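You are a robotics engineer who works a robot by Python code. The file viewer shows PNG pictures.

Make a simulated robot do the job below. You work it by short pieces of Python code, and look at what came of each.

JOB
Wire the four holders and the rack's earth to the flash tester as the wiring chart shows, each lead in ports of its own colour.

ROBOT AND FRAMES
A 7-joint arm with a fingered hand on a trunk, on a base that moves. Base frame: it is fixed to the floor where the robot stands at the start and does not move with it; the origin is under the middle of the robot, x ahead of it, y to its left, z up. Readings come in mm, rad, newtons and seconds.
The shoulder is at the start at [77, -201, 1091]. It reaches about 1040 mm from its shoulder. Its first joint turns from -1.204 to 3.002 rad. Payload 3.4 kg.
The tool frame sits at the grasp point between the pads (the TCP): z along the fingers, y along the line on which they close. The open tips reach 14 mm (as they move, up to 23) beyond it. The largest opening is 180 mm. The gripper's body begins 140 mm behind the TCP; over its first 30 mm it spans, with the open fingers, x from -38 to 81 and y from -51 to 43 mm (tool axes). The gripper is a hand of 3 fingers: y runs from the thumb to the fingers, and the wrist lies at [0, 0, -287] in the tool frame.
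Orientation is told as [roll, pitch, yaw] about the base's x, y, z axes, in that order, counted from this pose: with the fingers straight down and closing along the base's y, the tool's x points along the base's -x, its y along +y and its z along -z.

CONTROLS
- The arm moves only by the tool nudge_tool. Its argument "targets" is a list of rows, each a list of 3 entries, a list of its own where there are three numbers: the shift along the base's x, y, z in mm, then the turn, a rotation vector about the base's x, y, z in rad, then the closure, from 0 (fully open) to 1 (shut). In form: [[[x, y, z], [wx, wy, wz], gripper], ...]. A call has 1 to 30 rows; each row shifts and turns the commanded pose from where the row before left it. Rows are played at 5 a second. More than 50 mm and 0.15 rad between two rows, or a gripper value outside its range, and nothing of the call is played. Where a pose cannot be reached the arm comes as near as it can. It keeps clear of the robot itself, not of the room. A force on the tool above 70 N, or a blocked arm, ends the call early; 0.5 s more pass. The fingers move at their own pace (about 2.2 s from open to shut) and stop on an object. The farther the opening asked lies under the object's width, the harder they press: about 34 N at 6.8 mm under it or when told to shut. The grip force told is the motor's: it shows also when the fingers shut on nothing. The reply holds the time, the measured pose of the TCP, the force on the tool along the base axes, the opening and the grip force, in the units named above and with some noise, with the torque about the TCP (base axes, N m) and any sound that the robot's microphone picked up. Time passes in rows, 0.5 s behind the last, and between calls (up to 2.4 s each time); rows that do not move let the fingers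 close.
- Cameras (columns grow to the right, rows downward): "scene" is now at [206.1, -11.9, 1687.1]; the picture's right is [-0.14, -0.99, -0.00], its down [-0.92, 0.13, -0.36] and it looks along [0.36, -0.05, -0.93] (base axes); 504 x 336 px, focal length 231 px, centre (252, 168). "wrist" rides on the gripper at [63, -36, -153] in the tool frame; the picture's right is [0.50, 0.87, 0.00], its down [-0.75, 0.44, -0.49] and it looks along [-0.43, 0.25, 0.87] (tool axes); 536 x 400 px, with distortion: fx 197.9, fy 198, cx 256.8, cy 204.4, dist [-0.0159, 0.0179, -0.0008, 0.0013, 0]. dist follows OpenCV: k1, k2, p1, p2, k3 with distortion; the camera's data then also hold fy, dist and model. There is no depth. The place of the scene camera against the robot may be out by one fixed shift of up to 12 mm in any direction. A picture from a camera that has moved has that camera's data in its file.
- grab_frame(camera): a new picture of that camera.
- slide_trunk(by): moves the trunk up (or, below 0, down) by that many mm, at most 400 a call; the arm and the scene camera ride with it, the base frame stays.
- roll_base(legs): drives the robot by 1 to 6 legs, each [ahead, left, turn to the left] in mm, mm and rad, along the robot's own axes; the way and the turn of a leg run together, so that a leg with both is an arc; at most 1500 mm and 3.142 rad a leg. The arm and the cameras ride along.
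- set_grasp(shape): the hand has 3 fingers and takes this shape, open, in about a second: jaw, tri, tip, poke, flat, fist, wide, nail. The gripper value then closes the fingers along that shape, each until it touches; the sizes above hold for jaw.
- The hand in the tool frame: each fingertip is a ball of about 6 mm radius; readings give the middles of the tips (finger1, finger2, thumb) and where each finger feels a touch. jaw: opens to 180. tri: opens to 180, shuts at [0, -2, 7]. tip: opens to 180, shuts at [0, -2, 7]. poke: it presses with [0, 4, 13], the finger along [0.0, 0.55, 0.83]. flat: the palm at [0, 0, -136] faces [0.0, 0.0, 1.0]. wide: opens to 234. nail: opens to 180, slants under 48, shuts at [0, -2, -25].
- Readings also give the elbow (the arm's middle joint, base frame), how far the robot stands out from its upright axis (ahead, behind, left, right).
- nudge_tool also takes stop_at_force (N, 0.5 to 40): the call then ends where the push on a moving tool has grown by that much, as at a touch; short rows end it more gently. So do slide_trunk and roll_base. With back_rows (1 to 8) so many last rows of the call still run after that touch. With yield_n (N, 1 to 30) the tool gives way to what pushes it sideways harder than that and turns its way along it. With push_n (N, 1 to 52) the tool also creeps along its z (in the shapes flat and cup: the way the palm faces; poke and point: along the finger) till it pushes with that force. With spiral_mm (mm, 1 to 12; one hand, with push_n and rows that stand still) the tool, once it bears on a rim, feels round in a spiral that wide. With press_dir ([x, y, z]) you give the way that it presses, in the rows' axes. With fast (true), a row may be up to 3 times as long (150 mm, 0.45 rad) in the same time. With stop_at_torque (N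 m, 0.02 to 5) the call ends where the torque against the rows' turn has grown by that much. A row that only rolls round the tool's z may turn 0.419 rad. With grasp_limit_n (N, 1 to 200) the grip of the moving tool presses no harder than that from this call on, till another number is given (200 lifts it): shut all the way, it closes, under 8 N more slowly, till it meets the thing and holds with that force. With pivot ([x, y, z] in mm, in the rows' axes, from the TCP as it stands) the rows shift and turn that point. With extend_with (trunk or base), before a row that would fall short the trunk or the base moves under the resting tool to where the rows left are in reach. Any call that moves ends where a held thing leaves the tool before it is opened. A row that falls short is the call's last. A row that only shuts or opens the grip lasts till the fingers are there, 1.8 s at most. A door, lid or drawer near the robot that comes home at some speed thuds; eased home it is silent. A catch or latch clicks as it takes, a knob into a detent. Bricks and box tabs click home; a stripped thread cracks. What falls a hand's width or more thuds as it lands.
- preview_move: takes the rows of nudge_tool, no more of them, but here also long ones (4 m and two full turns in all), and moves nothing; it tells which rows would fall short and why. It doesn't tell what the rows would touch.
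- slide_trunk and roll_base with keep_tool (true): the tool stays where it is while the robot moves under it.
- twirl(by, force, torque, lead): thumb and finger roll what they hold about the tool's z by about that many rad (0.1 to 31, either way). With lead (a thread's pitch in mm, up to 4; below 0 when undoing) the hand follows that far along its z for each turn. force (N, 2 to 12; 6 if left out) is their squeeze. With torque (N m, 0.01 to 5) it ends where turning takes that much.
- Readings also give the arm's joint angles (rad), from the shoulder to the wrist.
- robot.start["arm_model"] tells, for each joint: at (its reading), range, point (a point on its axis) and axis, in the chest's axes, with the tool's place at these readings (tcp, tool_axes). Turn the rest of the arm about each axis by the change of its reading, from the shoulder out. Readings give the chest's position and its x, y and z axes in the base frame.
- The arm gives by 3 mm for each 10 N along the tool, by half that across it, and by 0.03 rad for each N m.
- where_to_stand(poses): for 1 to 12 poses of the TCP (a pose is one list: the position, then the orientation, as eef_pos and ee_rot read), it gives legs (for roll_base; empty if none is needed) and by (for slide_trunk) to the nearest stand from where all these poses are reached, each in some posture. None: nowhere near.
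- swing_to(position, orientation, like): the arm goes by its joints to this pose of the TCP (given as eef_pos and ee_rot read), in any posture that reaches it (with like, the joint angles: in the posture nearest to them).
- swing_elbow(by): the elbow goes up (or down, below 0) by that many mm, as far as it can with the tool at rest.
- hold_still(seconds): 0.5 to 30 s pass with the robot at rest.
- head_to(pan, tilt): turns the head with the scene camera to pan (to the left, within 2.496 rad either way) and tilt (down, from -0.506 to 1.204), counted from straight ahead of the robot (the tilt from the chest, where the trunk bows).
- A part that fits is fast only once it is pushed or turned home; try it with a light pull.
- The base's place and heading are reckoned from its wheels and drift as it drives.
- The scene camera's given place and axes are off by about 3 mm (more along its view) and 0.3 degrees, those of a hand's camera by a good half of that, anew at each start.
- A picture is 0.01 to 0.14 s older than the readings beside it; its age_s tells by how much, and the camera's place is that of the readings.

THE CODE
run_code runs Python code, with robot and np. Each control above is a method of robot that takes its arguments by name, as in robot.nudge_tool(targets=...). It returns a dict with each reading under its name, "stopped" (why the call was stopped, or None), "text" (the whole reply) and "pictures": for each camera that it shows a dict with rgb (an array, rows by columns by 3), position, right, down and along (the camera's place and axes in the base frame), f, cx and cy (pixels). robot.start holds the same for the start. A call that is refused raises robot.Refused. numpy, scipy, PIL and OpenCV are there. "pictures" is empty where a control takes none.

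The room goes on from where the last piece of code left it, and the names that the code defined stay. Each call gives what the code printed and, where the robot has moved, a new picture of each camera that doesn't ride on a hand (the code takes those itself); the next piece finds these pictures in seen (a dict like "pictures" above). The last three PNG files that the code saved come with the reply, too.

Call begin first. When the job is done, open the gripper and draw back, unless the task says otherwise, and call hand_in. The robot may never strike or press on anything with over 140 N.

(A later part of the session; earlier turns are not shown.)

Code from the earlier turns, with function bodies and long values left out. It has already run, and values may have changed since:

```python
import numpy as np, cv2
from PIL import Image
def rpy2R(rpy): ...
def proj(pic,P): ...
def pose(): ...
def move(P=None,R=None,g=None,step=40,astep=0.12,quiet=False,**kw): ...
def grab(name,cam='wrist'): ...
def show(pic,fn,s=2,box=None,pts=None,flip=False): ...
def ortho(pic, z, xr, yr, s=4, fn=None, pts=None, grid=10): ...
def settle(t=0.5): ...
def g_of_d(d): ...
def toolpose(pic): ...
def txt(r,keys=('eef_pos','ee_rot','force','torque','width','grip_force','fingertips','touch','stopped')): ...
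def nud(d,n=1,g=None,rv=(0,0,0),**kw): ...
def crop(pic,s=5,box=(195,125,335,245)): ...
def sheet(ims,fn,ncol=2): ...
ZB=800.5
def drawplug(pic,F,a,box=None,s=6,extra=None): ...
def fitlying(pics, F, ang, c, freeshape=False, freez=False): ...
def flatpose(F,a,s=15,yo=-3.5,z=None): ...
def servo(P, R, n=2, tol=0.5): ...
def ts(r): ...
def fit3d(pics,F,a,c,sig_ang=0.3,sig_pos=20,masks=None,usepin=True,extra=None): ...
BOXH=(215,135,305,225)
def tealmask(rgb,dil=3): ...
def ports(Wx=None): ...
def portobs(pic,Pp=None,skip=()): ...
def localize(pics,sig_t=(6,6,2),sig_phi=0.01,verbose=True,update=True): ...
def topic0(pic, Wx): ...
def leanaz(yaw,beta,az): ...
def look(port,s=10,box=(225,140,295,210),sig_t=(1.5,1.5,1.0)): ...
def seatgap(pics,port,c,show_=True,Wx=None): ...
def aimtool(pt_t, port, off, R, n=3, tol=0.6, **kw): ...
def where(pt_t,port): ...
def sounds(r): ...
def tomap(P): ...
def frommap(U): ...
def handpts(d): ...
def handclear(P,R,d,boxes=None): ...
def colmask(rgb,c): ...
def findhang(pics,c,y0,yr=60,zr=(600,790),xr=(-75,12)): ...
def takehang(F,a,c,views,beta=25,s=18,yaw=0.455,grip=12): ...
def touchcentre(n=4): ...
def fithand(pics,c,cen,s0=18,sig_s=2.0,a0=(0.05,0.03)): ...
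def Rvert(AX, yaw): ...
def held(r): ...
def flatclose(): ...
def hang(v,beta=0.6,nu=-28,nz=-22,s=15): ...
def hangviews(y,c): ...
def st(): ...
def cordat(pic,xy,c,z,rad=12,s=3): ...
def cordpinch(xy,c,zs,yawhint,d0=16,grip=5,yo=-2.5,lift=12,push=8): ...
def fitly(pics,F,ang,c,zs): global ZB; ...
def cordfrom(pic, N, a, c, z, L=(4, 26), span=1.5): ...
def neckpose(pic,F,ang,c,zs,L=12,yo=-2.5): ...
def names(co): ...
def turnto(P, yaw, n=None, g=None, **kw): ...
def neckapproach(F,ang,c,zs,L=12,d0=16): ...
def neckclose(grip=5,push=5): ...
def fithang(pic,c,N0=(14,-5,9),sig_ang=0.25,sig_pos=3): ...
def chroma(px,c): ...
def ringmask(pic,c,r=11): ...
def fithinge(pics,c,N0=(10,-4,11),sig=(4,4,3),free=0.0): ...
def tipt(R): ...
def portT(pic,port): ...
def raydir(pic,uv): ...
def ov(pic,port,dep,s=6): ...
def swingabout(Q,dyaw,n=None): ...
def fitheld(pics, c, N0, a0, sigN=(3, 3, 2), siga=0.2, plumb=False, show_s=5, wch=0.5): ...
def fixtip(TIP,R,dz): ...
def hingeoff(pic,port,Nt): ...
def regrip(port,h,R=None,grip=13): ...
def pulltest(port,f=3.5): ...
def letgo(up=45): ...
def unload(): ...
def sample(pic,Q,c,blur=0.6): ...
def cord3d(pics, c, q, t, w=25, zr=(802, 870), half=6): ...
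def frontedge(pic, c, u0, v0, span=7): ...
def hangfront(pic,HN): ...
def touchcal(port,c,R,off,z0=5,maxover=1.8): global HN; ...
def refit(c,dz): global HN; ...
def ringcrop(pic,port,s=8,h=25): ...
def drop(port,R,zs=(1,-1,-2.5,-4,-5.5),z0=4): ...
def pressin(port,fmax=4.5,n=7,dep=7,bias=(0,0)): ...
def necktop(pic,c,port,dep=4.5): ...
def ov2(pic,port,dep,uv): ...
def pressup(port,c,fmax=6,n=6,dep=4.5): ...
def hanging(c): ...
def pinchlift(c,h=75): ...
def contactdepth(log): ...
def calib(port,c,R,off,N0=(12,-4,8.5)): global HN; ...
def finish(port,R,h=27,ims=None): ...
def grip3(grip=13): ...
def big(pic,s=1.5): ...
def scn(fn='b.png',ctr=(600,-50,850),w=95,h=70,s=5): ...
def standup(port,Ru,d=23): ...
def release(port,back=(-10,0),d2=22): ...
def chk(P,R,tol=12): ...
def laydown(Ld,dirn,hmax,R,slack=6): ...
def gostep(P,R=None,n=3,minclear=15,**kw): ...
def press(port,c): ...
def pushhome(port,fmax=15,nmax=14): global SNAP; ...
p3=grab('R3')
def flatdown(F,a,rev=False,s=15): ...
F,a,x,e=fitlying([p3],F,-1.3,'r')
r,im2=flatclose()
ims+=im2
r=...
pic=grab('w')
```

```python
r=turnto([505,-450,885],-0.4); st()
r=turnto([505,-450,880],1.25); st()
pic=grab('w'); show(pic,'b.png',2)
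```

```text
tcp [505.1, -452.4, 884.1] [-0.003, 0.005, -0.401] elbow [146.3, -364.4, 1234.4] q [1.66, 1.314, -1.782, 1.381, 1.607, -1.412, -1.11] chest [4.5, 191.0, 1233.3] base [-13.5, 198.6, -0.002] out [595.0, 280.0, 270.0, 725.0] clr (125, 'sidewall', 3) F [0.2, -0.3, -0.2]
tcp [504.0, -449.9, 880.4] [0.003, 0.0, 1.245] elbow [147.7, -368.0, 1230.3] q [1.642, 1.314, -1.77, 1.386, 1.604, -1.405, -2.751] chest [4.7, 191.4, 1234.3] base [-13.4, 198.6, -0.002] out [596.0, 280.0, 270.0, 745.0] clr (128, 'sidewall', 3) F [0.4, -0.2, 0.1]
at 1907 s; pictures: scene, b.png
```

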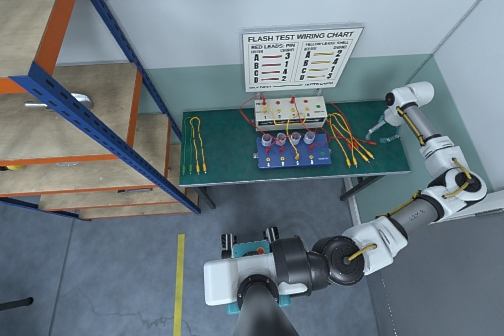

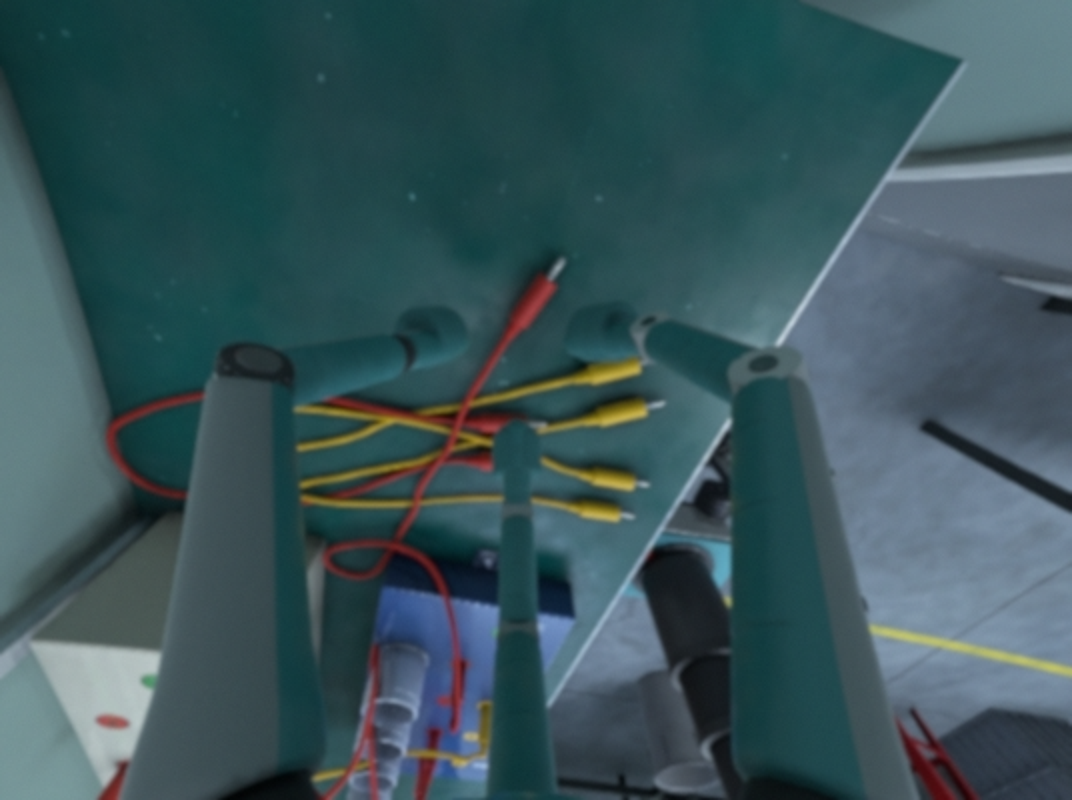

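```python
r,ims=neckapproach([495,-481],-1.95,'r',ZB,L=14.5); sheet([cv2.resize(i,(450,450)) for i in ims],'a.png',2); st()
```

```text
plug [ 493.395 -477.645  807.   ] -1.98 e 0.36 neck [ 509.45  -441.009  807.   ] yaw 1.21
plug [ 492.661 -479.152  807.   ] -1.99 e 0.4 neck [ 508.792 -442.549  807.   ] yaw 1.22
err [-0.936 -1.328  5.821]
eef_pos [509.3, -428.3, 814.7] | ee_rot [0.006, 0.0, 1.225] | force [-0.4, 0.6, 1.0] | torque [-0.01, -0.01, -0.01] | width 19.7 | grip_force 0.1 | fingertips [[13.8, 8.1, 6.6], [-13.9, 8.1, 7.1], [0.6, -16.2, 6.8]] | touch None | stopped stopped in row 12: the force on the tool changed by as much as was asked; the commanded pose now lies on the row's line, as far along as the tool got
err [-1.356  1.257 -1.533]
tcp [509.3, -428.3, 814.7] [0.006, 0.0, 1.225] elbow [159.1, -361.8, 1214.5] q [1.513, 1.274, -1.78, 1.386, 1.595, -1.271, -2.686] chest [4.8, 191.9, 1234.2] base [-13.5, 198.6, -0.002] out [592.0, 280.0, 270.0, 724.0] clr (117, 'bench', 4) F [-0.4, 0.6, 1.0]
at 1914 s; pictures: scene, a.png
```

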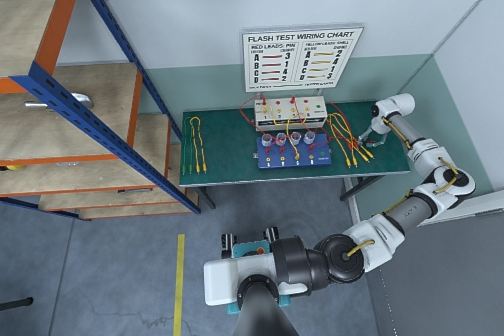

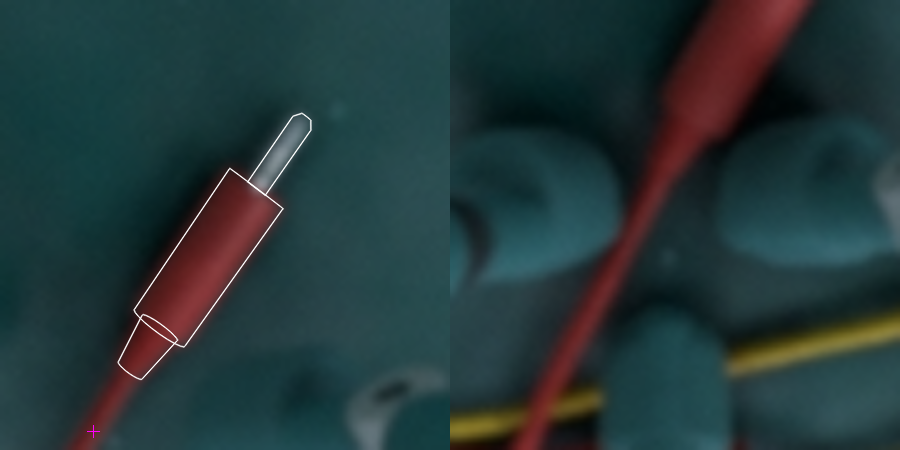

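```python
r,ims,ok=pinchlift('r'); print(ok); sheet([cv2.resize(i,(450,450)) for i in ims],'a.png',3); st(); pic=grab('w'); show(pic,'b.png',2)
```

```text
F [-0.3, -0.1, 5.3] w 20.1 gf 0.0 tips [[14, 8, 7], [-14, 8, 7], [1, -16, 7]] touch [[14.3, 7.5, 14.4], None, [0.1, -18.3, 13.7]] 
F [-1.3, -0.2, 7.1] w 0.1 gf 0.0 tips [[10, 5, 9], [-7, 6, 9], [0, -6, 9]] touch [[11.0, 4.7, 16.2], [-8.2, 4.4, 16.1], None] 
F [-0.3, -0.2, -0.3] w 0.1 gf 4.8 tips [[7, 5, 8], [-7, 5, 8], [0, -7, 9]] touch None 
F [0.2, 0.2, 0.1] w 0.1 gf 5.1 tips [[7, 5, 8], [-7, 5, 8], [0, -7, 9]] touch None 
near 150 far 220
False
tcp [508.8, -428.1, 900.2] [0.009, 0.001, 1.226] elbow [146.2, -367.9, 1231.4] q [1.618, 1.319, -1.684, 1.445, 1.581, -1.466, -2.676] chest [3.7, 191.6, 1234.5] base [-13.5, 198.6, -0.002] out [586.0, 280.0, 270.0, 725.0] clr (148, 'sidewall', 3) F [0.2, 0.2, 0.1]
at 1922 s; pictures: scene, a.png, b.png
```

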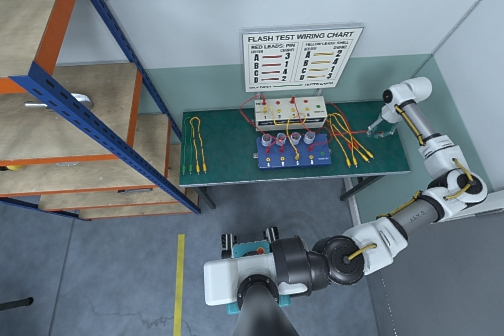

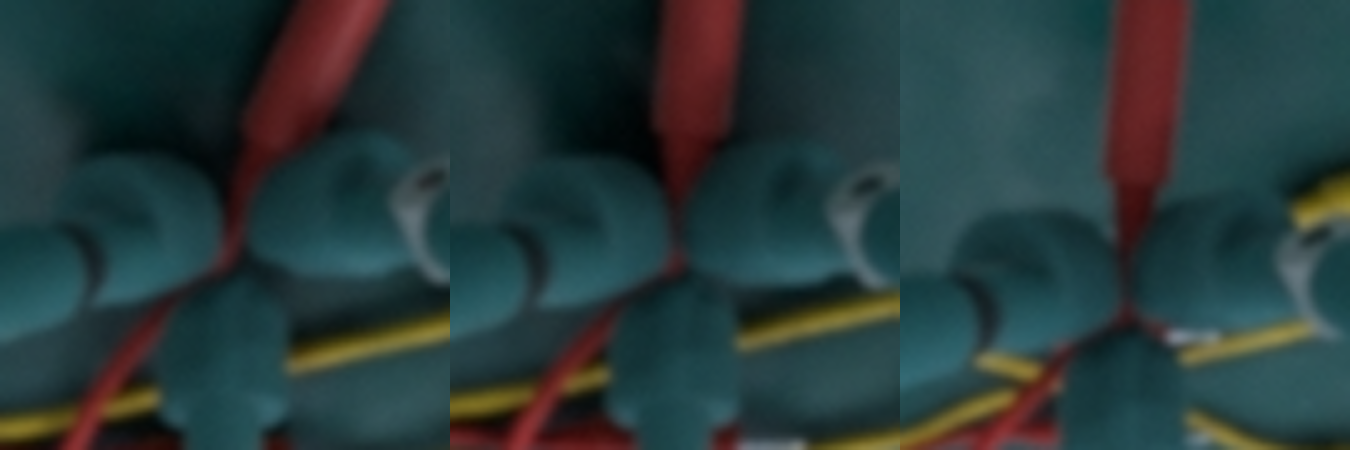

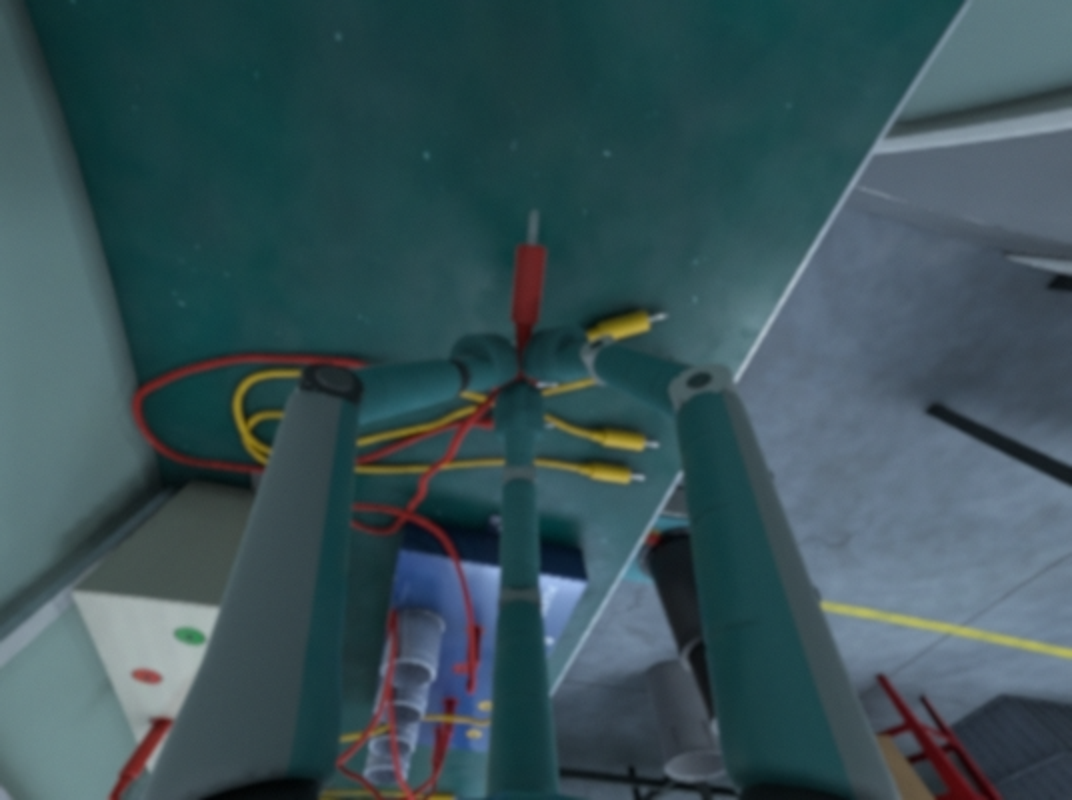

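```python
r=nud([0,0,-70],7); r=nud([0,0,-18],12,stop_at_force=2.5); txt(r)
r=nud([0,0,1.5],2); r=nud([0,0,0],3,g=g_of_d(17)); r=settle(0.5); ims=[crop(grab('q'),5,BOXH)]
r=nud([0,0,40],6); r=nud([0,0,20],3,g=g_of_d(26)); pic=grab('w'); show(pic,'b.png',2)
F,a,x,e=fitly([pic],[490,-478],-2.3,'r',ZB); print(F,x[2],e); ims.append(drawplug(pic,F,a,s=5)); sheet([cv2.resize(i,(450,450)) for i in ims],'a.png',2)
```

```text
eef_pos [509.3, -430.4, 815.0] | ee_rot [0.009, 0.001, 1.226] | force [0.3, 0.0, -0.5] | torque [-0.02, 0.04, 0.02] | width 0.1 | grip_force 5.1 | fingertips [[7.4, 5.2, 8.0], [-7.2, 4.7, 8.2], [-0.5, -6.7, 8.7]] | touch None | stopped stopped in row 12: the force on the tool changed by as much as was asked; the commanded pose now lies on the row's line, as far along as the tool got
[ 486.471 -484.264  807.001] -2.540385182352404 3.5266109636681846
at 1932 s; pictures: scene, b.png, a.png
```

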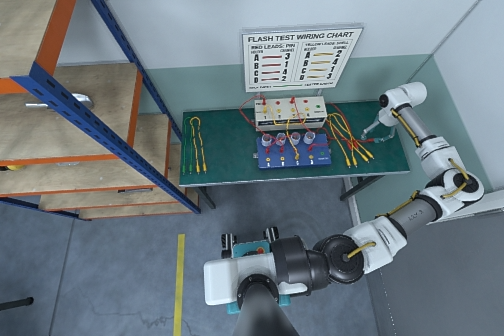

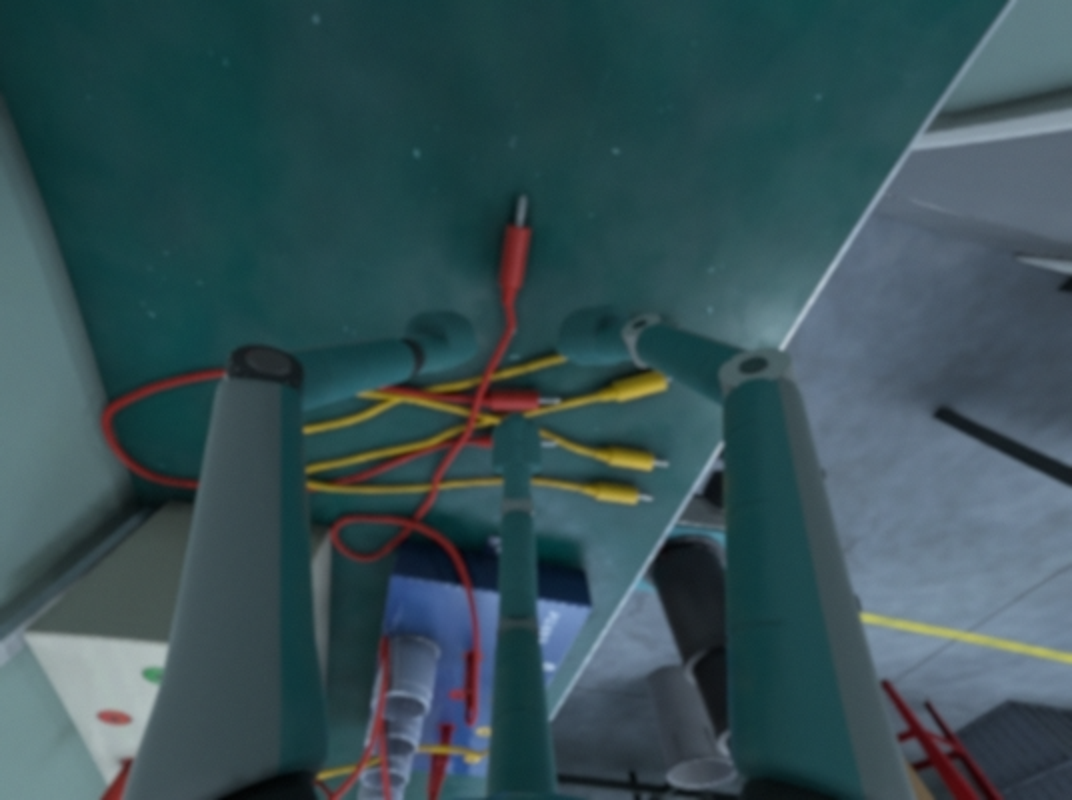

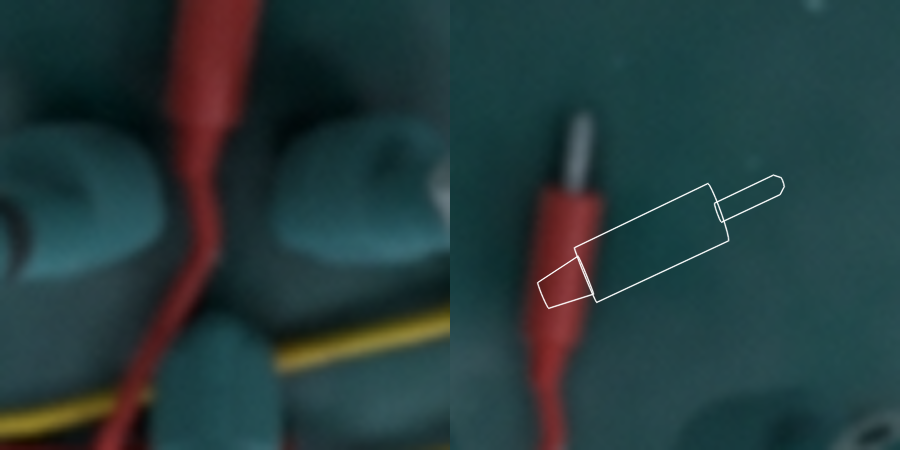

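```python
pic=grab('w'); F,a,x,e=fitly([pic],[510,-482],-1.45,'r',ZB); print(F,x[2],e); N=F-40*a; t=cordfrom(pic,N,a,'r',ZB); print(N,t)
ortho(pic,ZB+6,(470,560),(-510,-390),s=8,fn='a.png',pts=[F,N,N-t*14.5])
```

```text
[ 516.799 -482.666  807.   ] -1.5479218987657948 0.29827978046028636
[ 515.884 -442.677  807.   ] [ 0.177 -0.984 -0.   ]
at 1932 s; pictures: a.png
```

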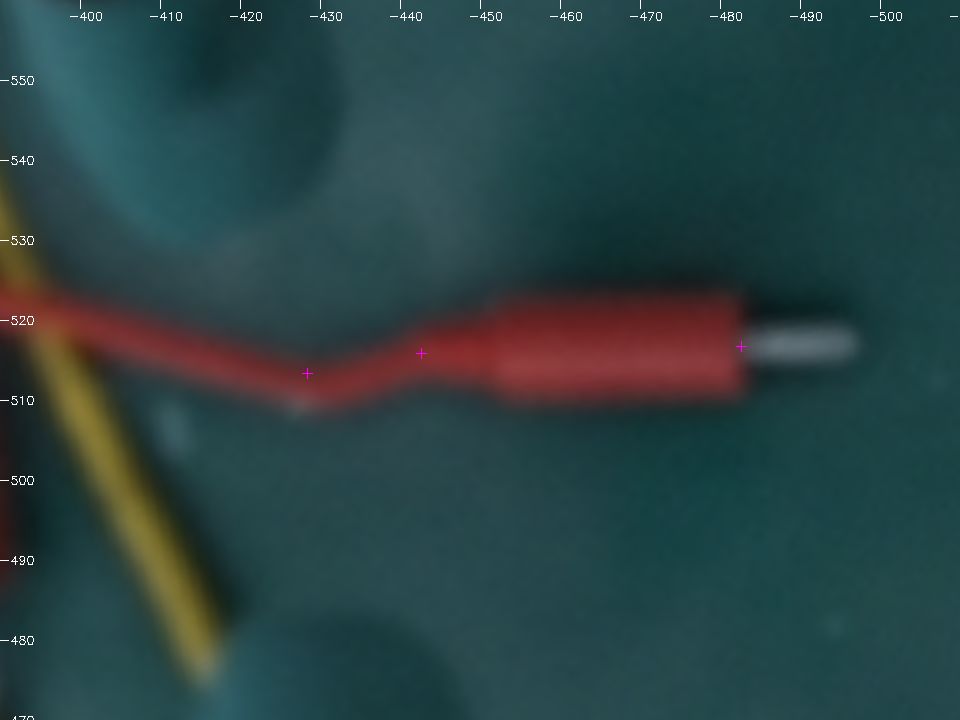

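```python
def neckdown(N,yaw,Nt=(16,-4),zs=None,d0=16):
    zs=ZB if zs is None else zs
    R=rpy2R([0,0,yaw]); P=np.array([N[0],N[1],0.])-R@np.array([Nt[0],Nt[1],0]); P[2]=zs+15.3
    move(P+[0,0,30],R,g=g_of_d(24),quiet=True); nud([0,0,-12],2,g=g_of_d(d0)); pic=servo(P+[0,0,6],R,n=3); print('err',toolpose(pic)[0]-P)
    r=nud([0,0,-14],14,stop_at_force=3); ts(r); pic=grab('q'); print('err',toolpose(pic)[0]-P); return r,pic
def marktool(pic,pts,s=5,box=None):
    box=BOXH if box is None else box
    im=crop(pic,s,box).copy(); P_,R_=toolpose(pic)
    for q in pts:
        u,v=proj(pic,P_+R_@np.array(q,float))[0]; cv2.drawMarker(im,(int((u+.5-box[0])*s),int((v+.5-box[1])*s)),(255,255,255),cv2.MARKER_CROSS,10,1)
    return im
r,pic=neckdown(N,1.3,(16,-5)); ims=[marktool(pic,[(13,-5,8.5),(3.5,-1,8.5)])]
r,im2=neckclose(); pic=grab('q'); ims+=im2[:1]+[marktool(pic,[(13,-5,8.5),(3.5,-1,8.5)])]
sheet([cv2.resize(i,(450,450)) for i in ims],'a.png',3); st()
```

```text
err [-0.854 -0.676  6.299]
F [0.4, 0.0, 0.2] w 19.9 gf 0.1 tips [[14, 8, 7], [-15, 8, 7], [1, -16, 7]] touch None stopped in row 11: the force on the tool changed by as much as was asked; the commanded pose now lies on the row's line, as far along as the tool got
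err [-2.402  1.086 -0.829]
F [-2.0, 1.3, 6.3] w 20.2 gf 0.1 tips [[14, 8, 7], [-15, 8, 7], [1, -17, 7]] touch [[13.7, 7.5, 13.9], [-12.6, 9.0, 14.7], None] 
F [-2.4, 3.0, 6.2] w 0.0 gf 0.1 tips [[9, 5, 8], [-8, 6, 9], [0, -7, 9]] touch [None, [-9.5, 5.7, 15.3], None] 
F [-0.7, 0.6, -1.2] w 1.2 gf 5.2 tips [[7, 5, 7], [-6, 5, 8], [0, -6, 7]] touch None 
tcp [513.5, -425.6, 824.1] [-0.002, -0.005, 1.302] elbow [159.5, -361.1, 1214.2] q [1.459, 1.272, -1.702, 1.384, 1.574, -1.288, -2.761] chest [2.4, 191.4, 1239.7] base [-13.5, 198.6, -0.002] out [591.0, 280.0, 270.0, 721.0] clr (126, 'bench', 4) F [-0.7, 0.6, -1.2]
at 1944 s; pictures: scene, a.png
```

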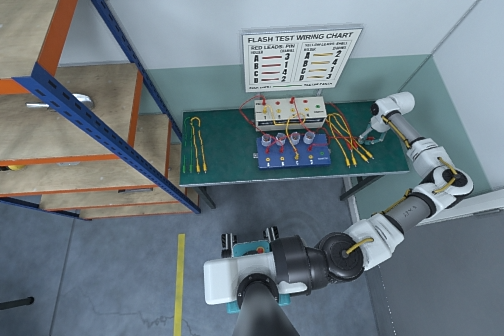

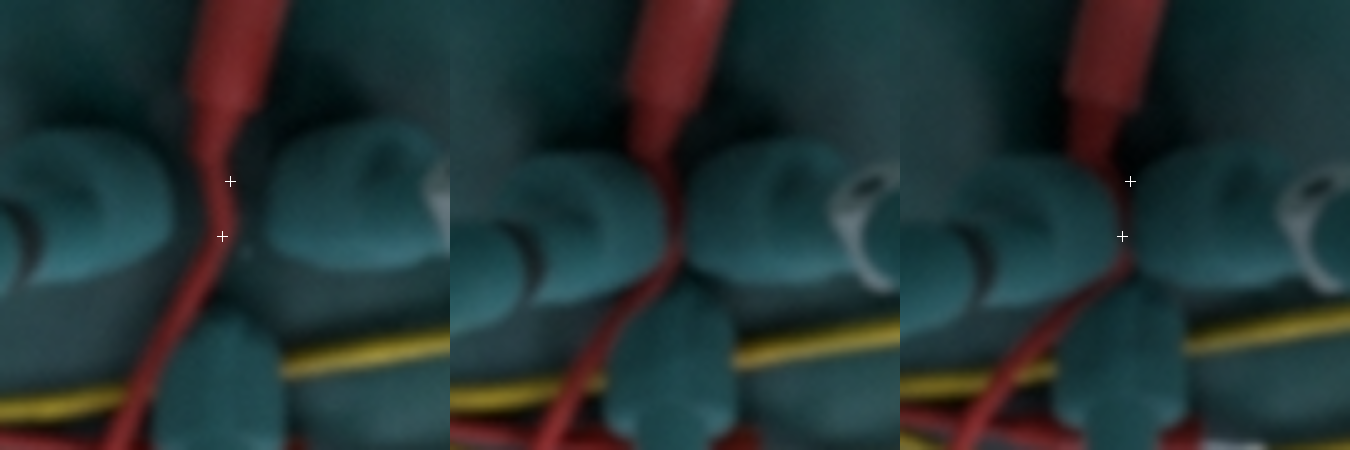

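```python
r=nud([0,0,75],8); r=settle(0.8); ts(r); n1,n2,pic=hanging('r'); print(n1,n2); Image.fromarray(marktool(pic,[(13,-5,8.5)],8,(215,110,305,215))).save('a.png'); show(pic,'b.png',2)
```

```text
F [0.1, 0.5, -0.8] w 1.2 gf 5.3 tips [[7, 5, 7], [-6, 5, 8], [0, -7, 7]] touch None 
0 0
at 1947 s; pictures: scene, a.png, b.png
```

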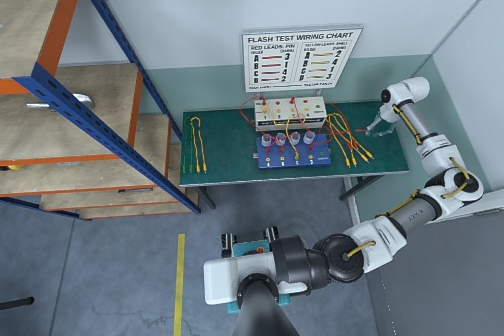

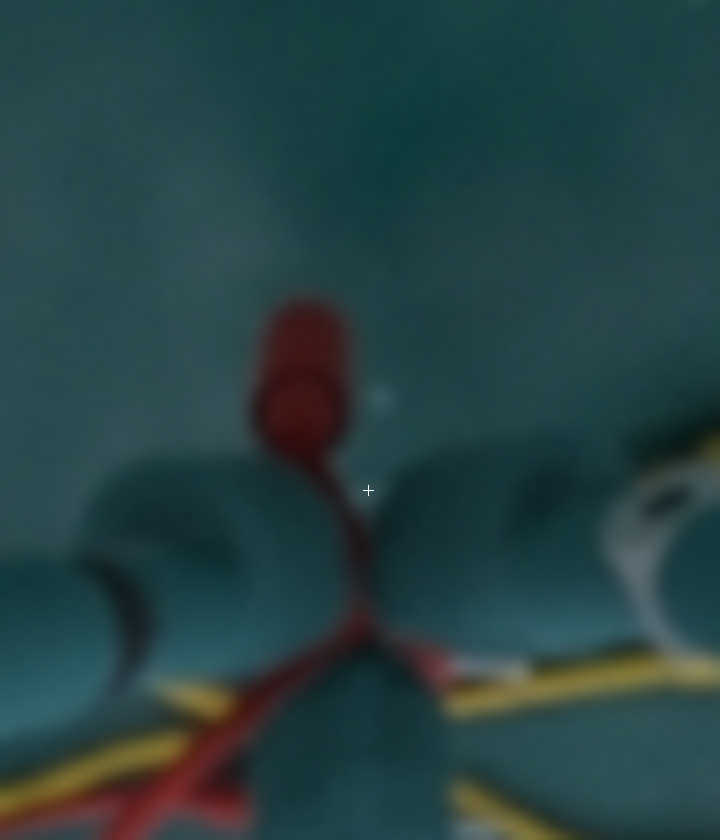

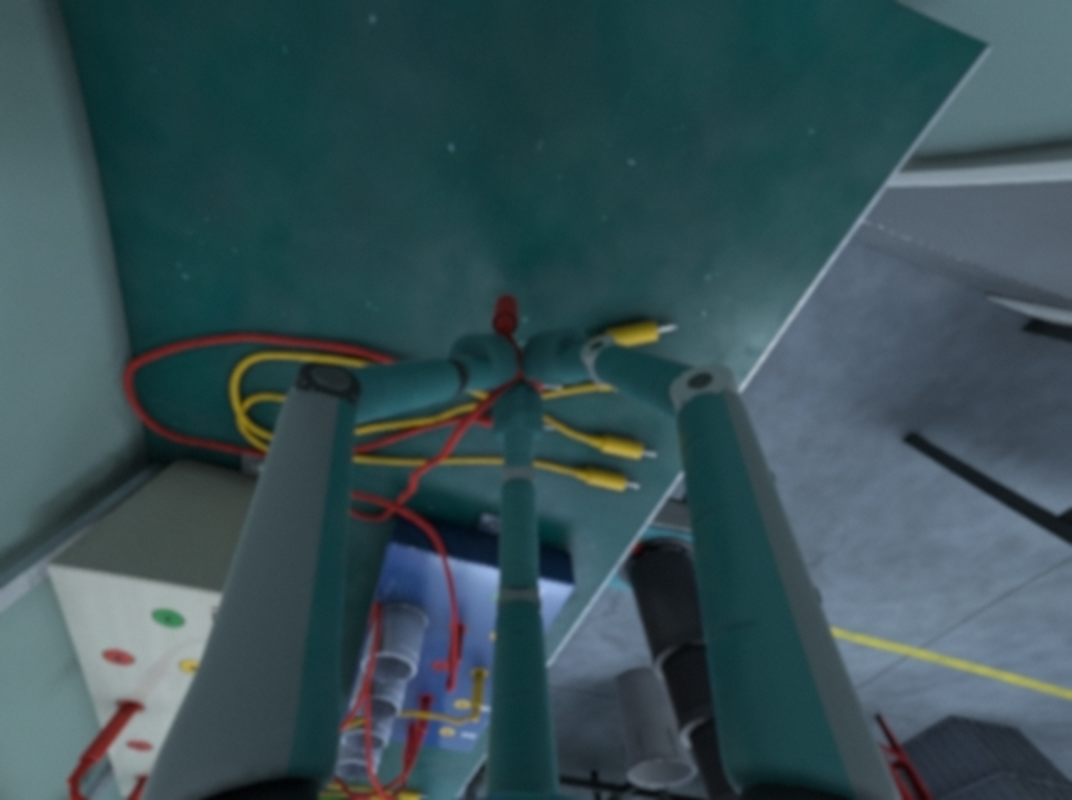

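```python
r=gostep([525,-370,1030],rpy2R([0,0,1.2]),n=3,step=14,stop_at_force=2.5); st(); scn('a.png',(600,-200,900),85,65,6)
r=gostep([545,-280,1160],rpy2R([0,0,0.9]),n=3,step=14,stop_at_force=2.5); st(); scn('b.png',(600,-200,900),85,65,6); show(grab('w'),'c.png',2)
```

```text
tcp [525.4, -369.7, 1030.1] [-0.002, 0.005, 1.204] elbow [159.4, -361.7, 1257.5] q [1.714, 1.278, -1.499, 1.553, 1.588, -1.745, -2.499] chest [2.2, 191.6, 1242.0] base [-13.5, 198.6, -0.002] out [601.0, 280.0, 270.0, 665.0] clr (173, 'chart', 3) F [-0.6, -0.3, -0.8]
tcp [544.3, -279.7, 1159.3] [0.002, 0.002, 0.902] elbow [204.2, -334.0, 1314.5] q [1.967, 1.108, -1.51, 1.545, 1.723, -1.958, -2.005] chest [3.3, 191.5, 1241.8] base [-13.4, 198.6, -0.002] out [613.0, 280.0, 270.0, 608.0] clr (165, 'chart', 4) F [0.4, -1.0, -0.6]
at 1962 s; pictures: scene, a.png, b.png, c.png
```

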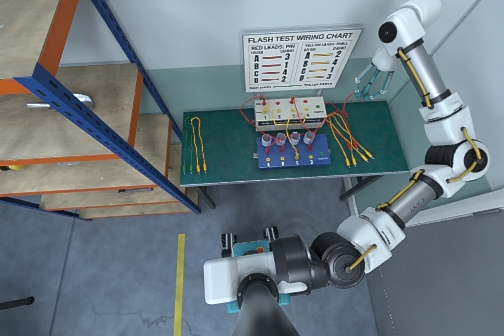

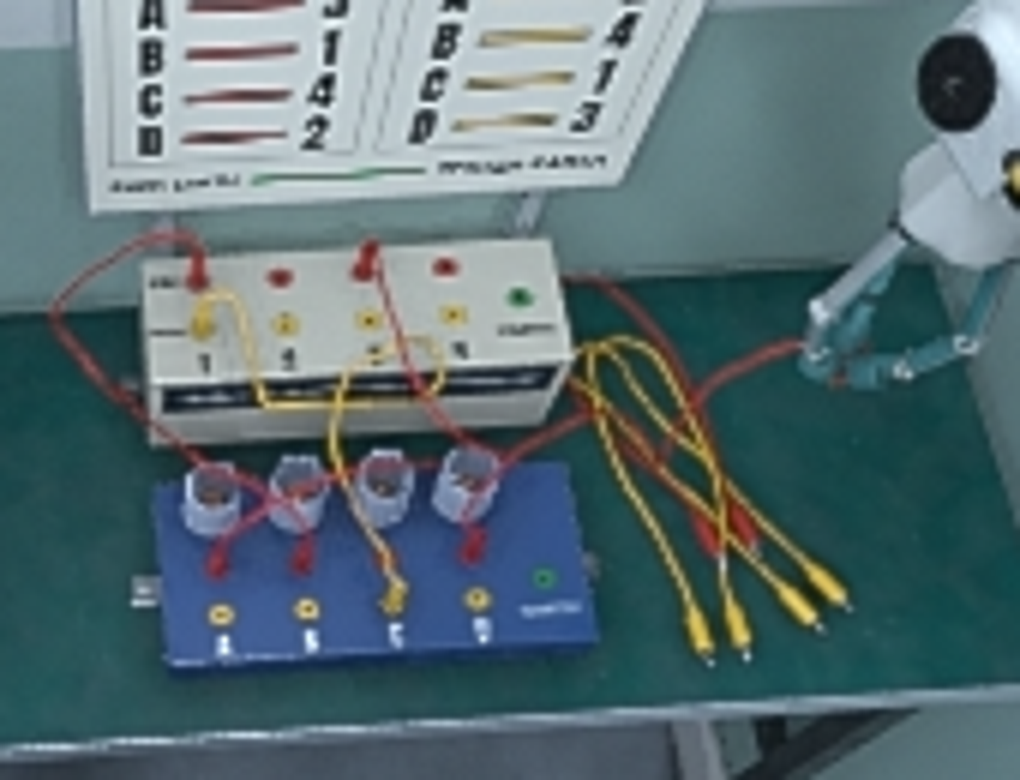

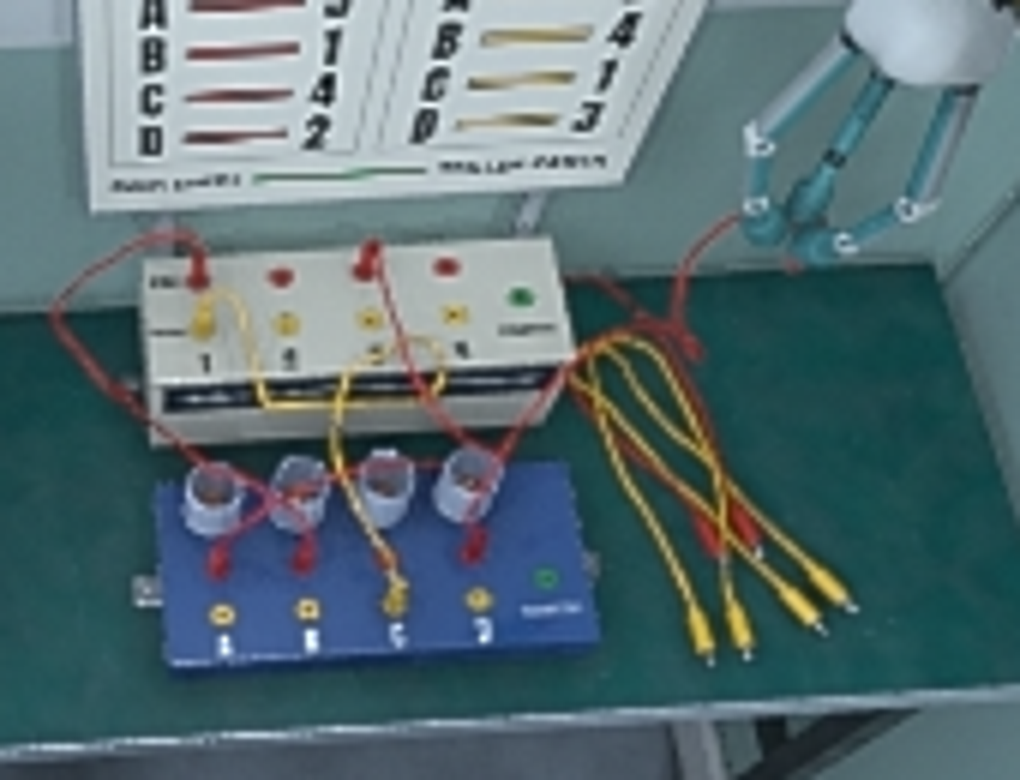

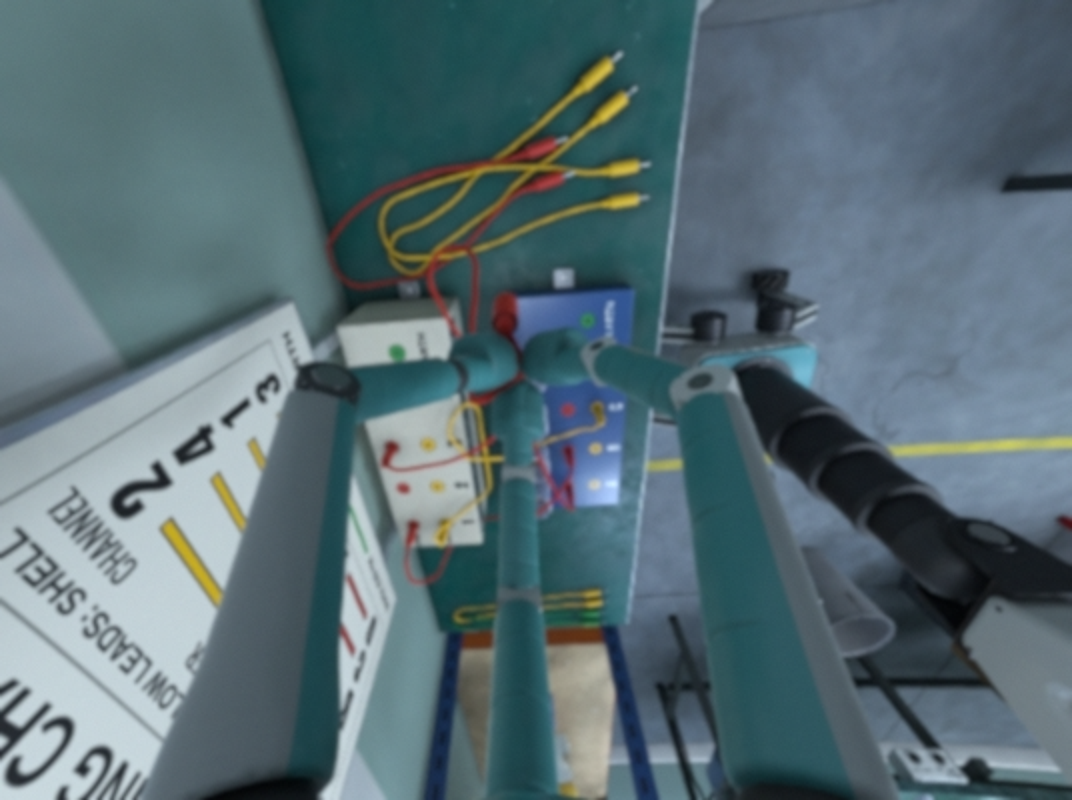

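```python
r=gostep([548,-275,1175],rpy2R([0,0,-0.4]),n=2,step=14,astep=0.08,stop_at_force=2.5); st(); scn('a.png',(600,-200,900),85,65,6)
r=gostep([552,-265,1175],rpy2R([0,0,-1.64]),n=2,step=14,astep=0.08,stop_at_force=2.5); st(); scn('b.png',(600,-200,900),85,65,6); show(grab('w'),'c.png',2)
```

```text
tcp [548.0, -275.4, 1173.2] [-0.008, -0.002, -0.4] elbow [207.3, -324.1, 1331.5] q [2.07, 1.079, -1.618, 1.518, 1.765, -1.944, -0.707] chest [3.5, 193.9, 1239.6] base [-13.5, 198.6, -0.002] out [623.0, 280.0, 270.0, 602.0] clr (166, 'chart', 4) F [0.3, -0.2, 0.1]
tcp [551.6, -263.5, 1174.8] [-0.009, 0.003, -1.634] elbow [210.3, -320.3, 1339.3] q [2.098, 1.059, -1.662, 1.511, 1.796, -1.923, 0.539] chest [1.8, 192.3, 1240.1] base [-13.5, 198.6, -0.002] out [616.0, 280.0, 270.0, 599.0] clr (164, 'chart', 4) F [-0.1, 0.7, 0.1]
at 1972 s; pictures: scene, a.png, b.png, c.png
```

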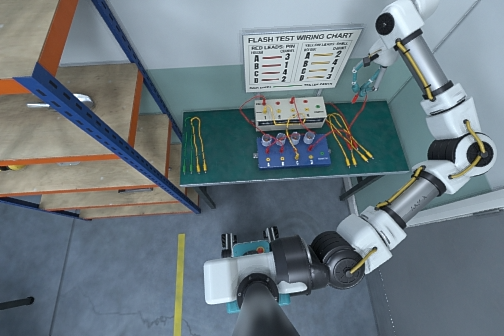

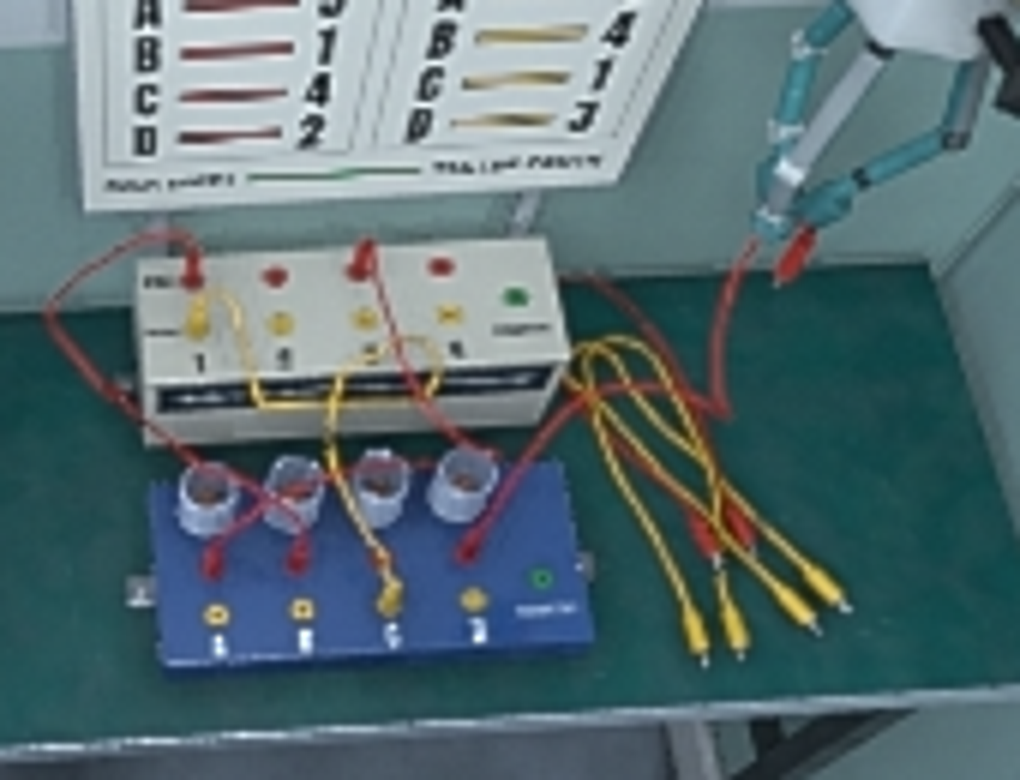

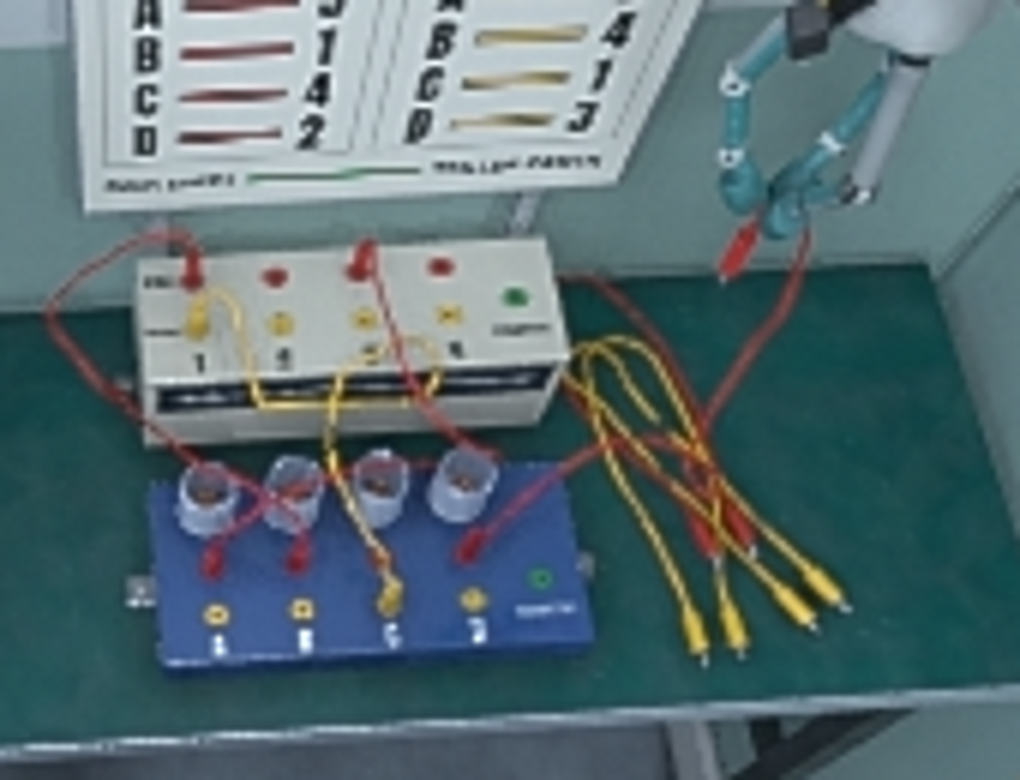

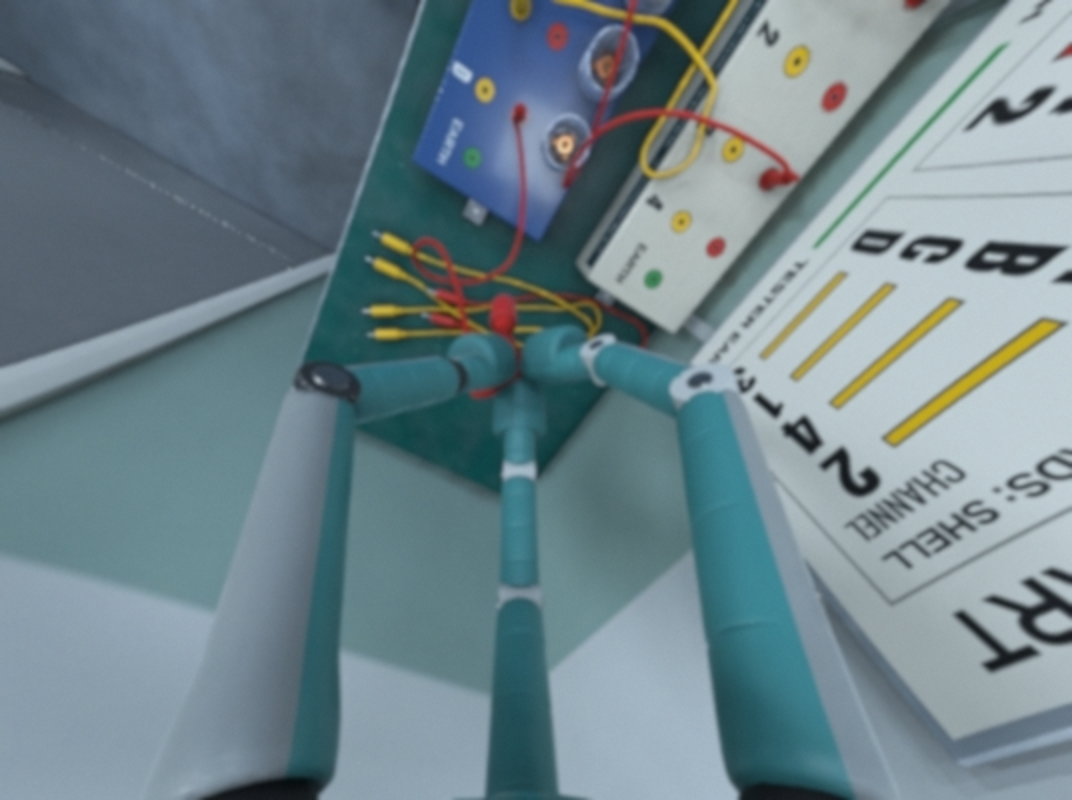

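```python
Rl=leanaz(-1.64,0.47,2.25); port='2r'; c='r'; T=ports()[port]; print(T)
r=gostep([600,-110,1170],leanaz(-1.64,0.25,2.25),n=3,step=14,astep=0.06,stop_at_force=2.5); st(); scn('a.png',(600,-100,900),85,65,6)
r=gostep([680,-20,1090],Rl,n=3,step=12,astep=0.06,stop_at_force=2.5); st(); scn('b.png',(600,-100,900),85,65,6); show(grab('w'),'c.png',2)
```

```text
[734.054 -19.692 901.003]
tcp [600.1, -109.0, 1170.6] [0.173, -0.184, -1.656] elbow [271.0, -267.7, 1363.1] q [2.065, 0.843, -1.674, 1.766, 1.662, -1.805, 0.951] chest [2.7, 194.8, 1243.3] base [-13.5, 198.6, -0.002] out [645.0, 280.0, 270.0, 548.0] clr (149, 'chart', 4) F [-0.3, 0.5, -0.9]
tcp [680.8, -17.6, 1089.8] [0.332, -0.337, -1.703] elbow [343.4, -181.0, 1341.3] q [1.916, 0.569, -1.789, 1.684, 1.388, -1.679, 1.141] chest [3.1, 195.4, 1243.5] base [-13.5, 198.6, -0.002] out [719.0, 280.0, 270.0, 463.0] clr (85, 'chart', 4) F [-0.2, -0.6, -0.3]
at 1988 s; pictures: scene, a.png, b.png, c.png
```

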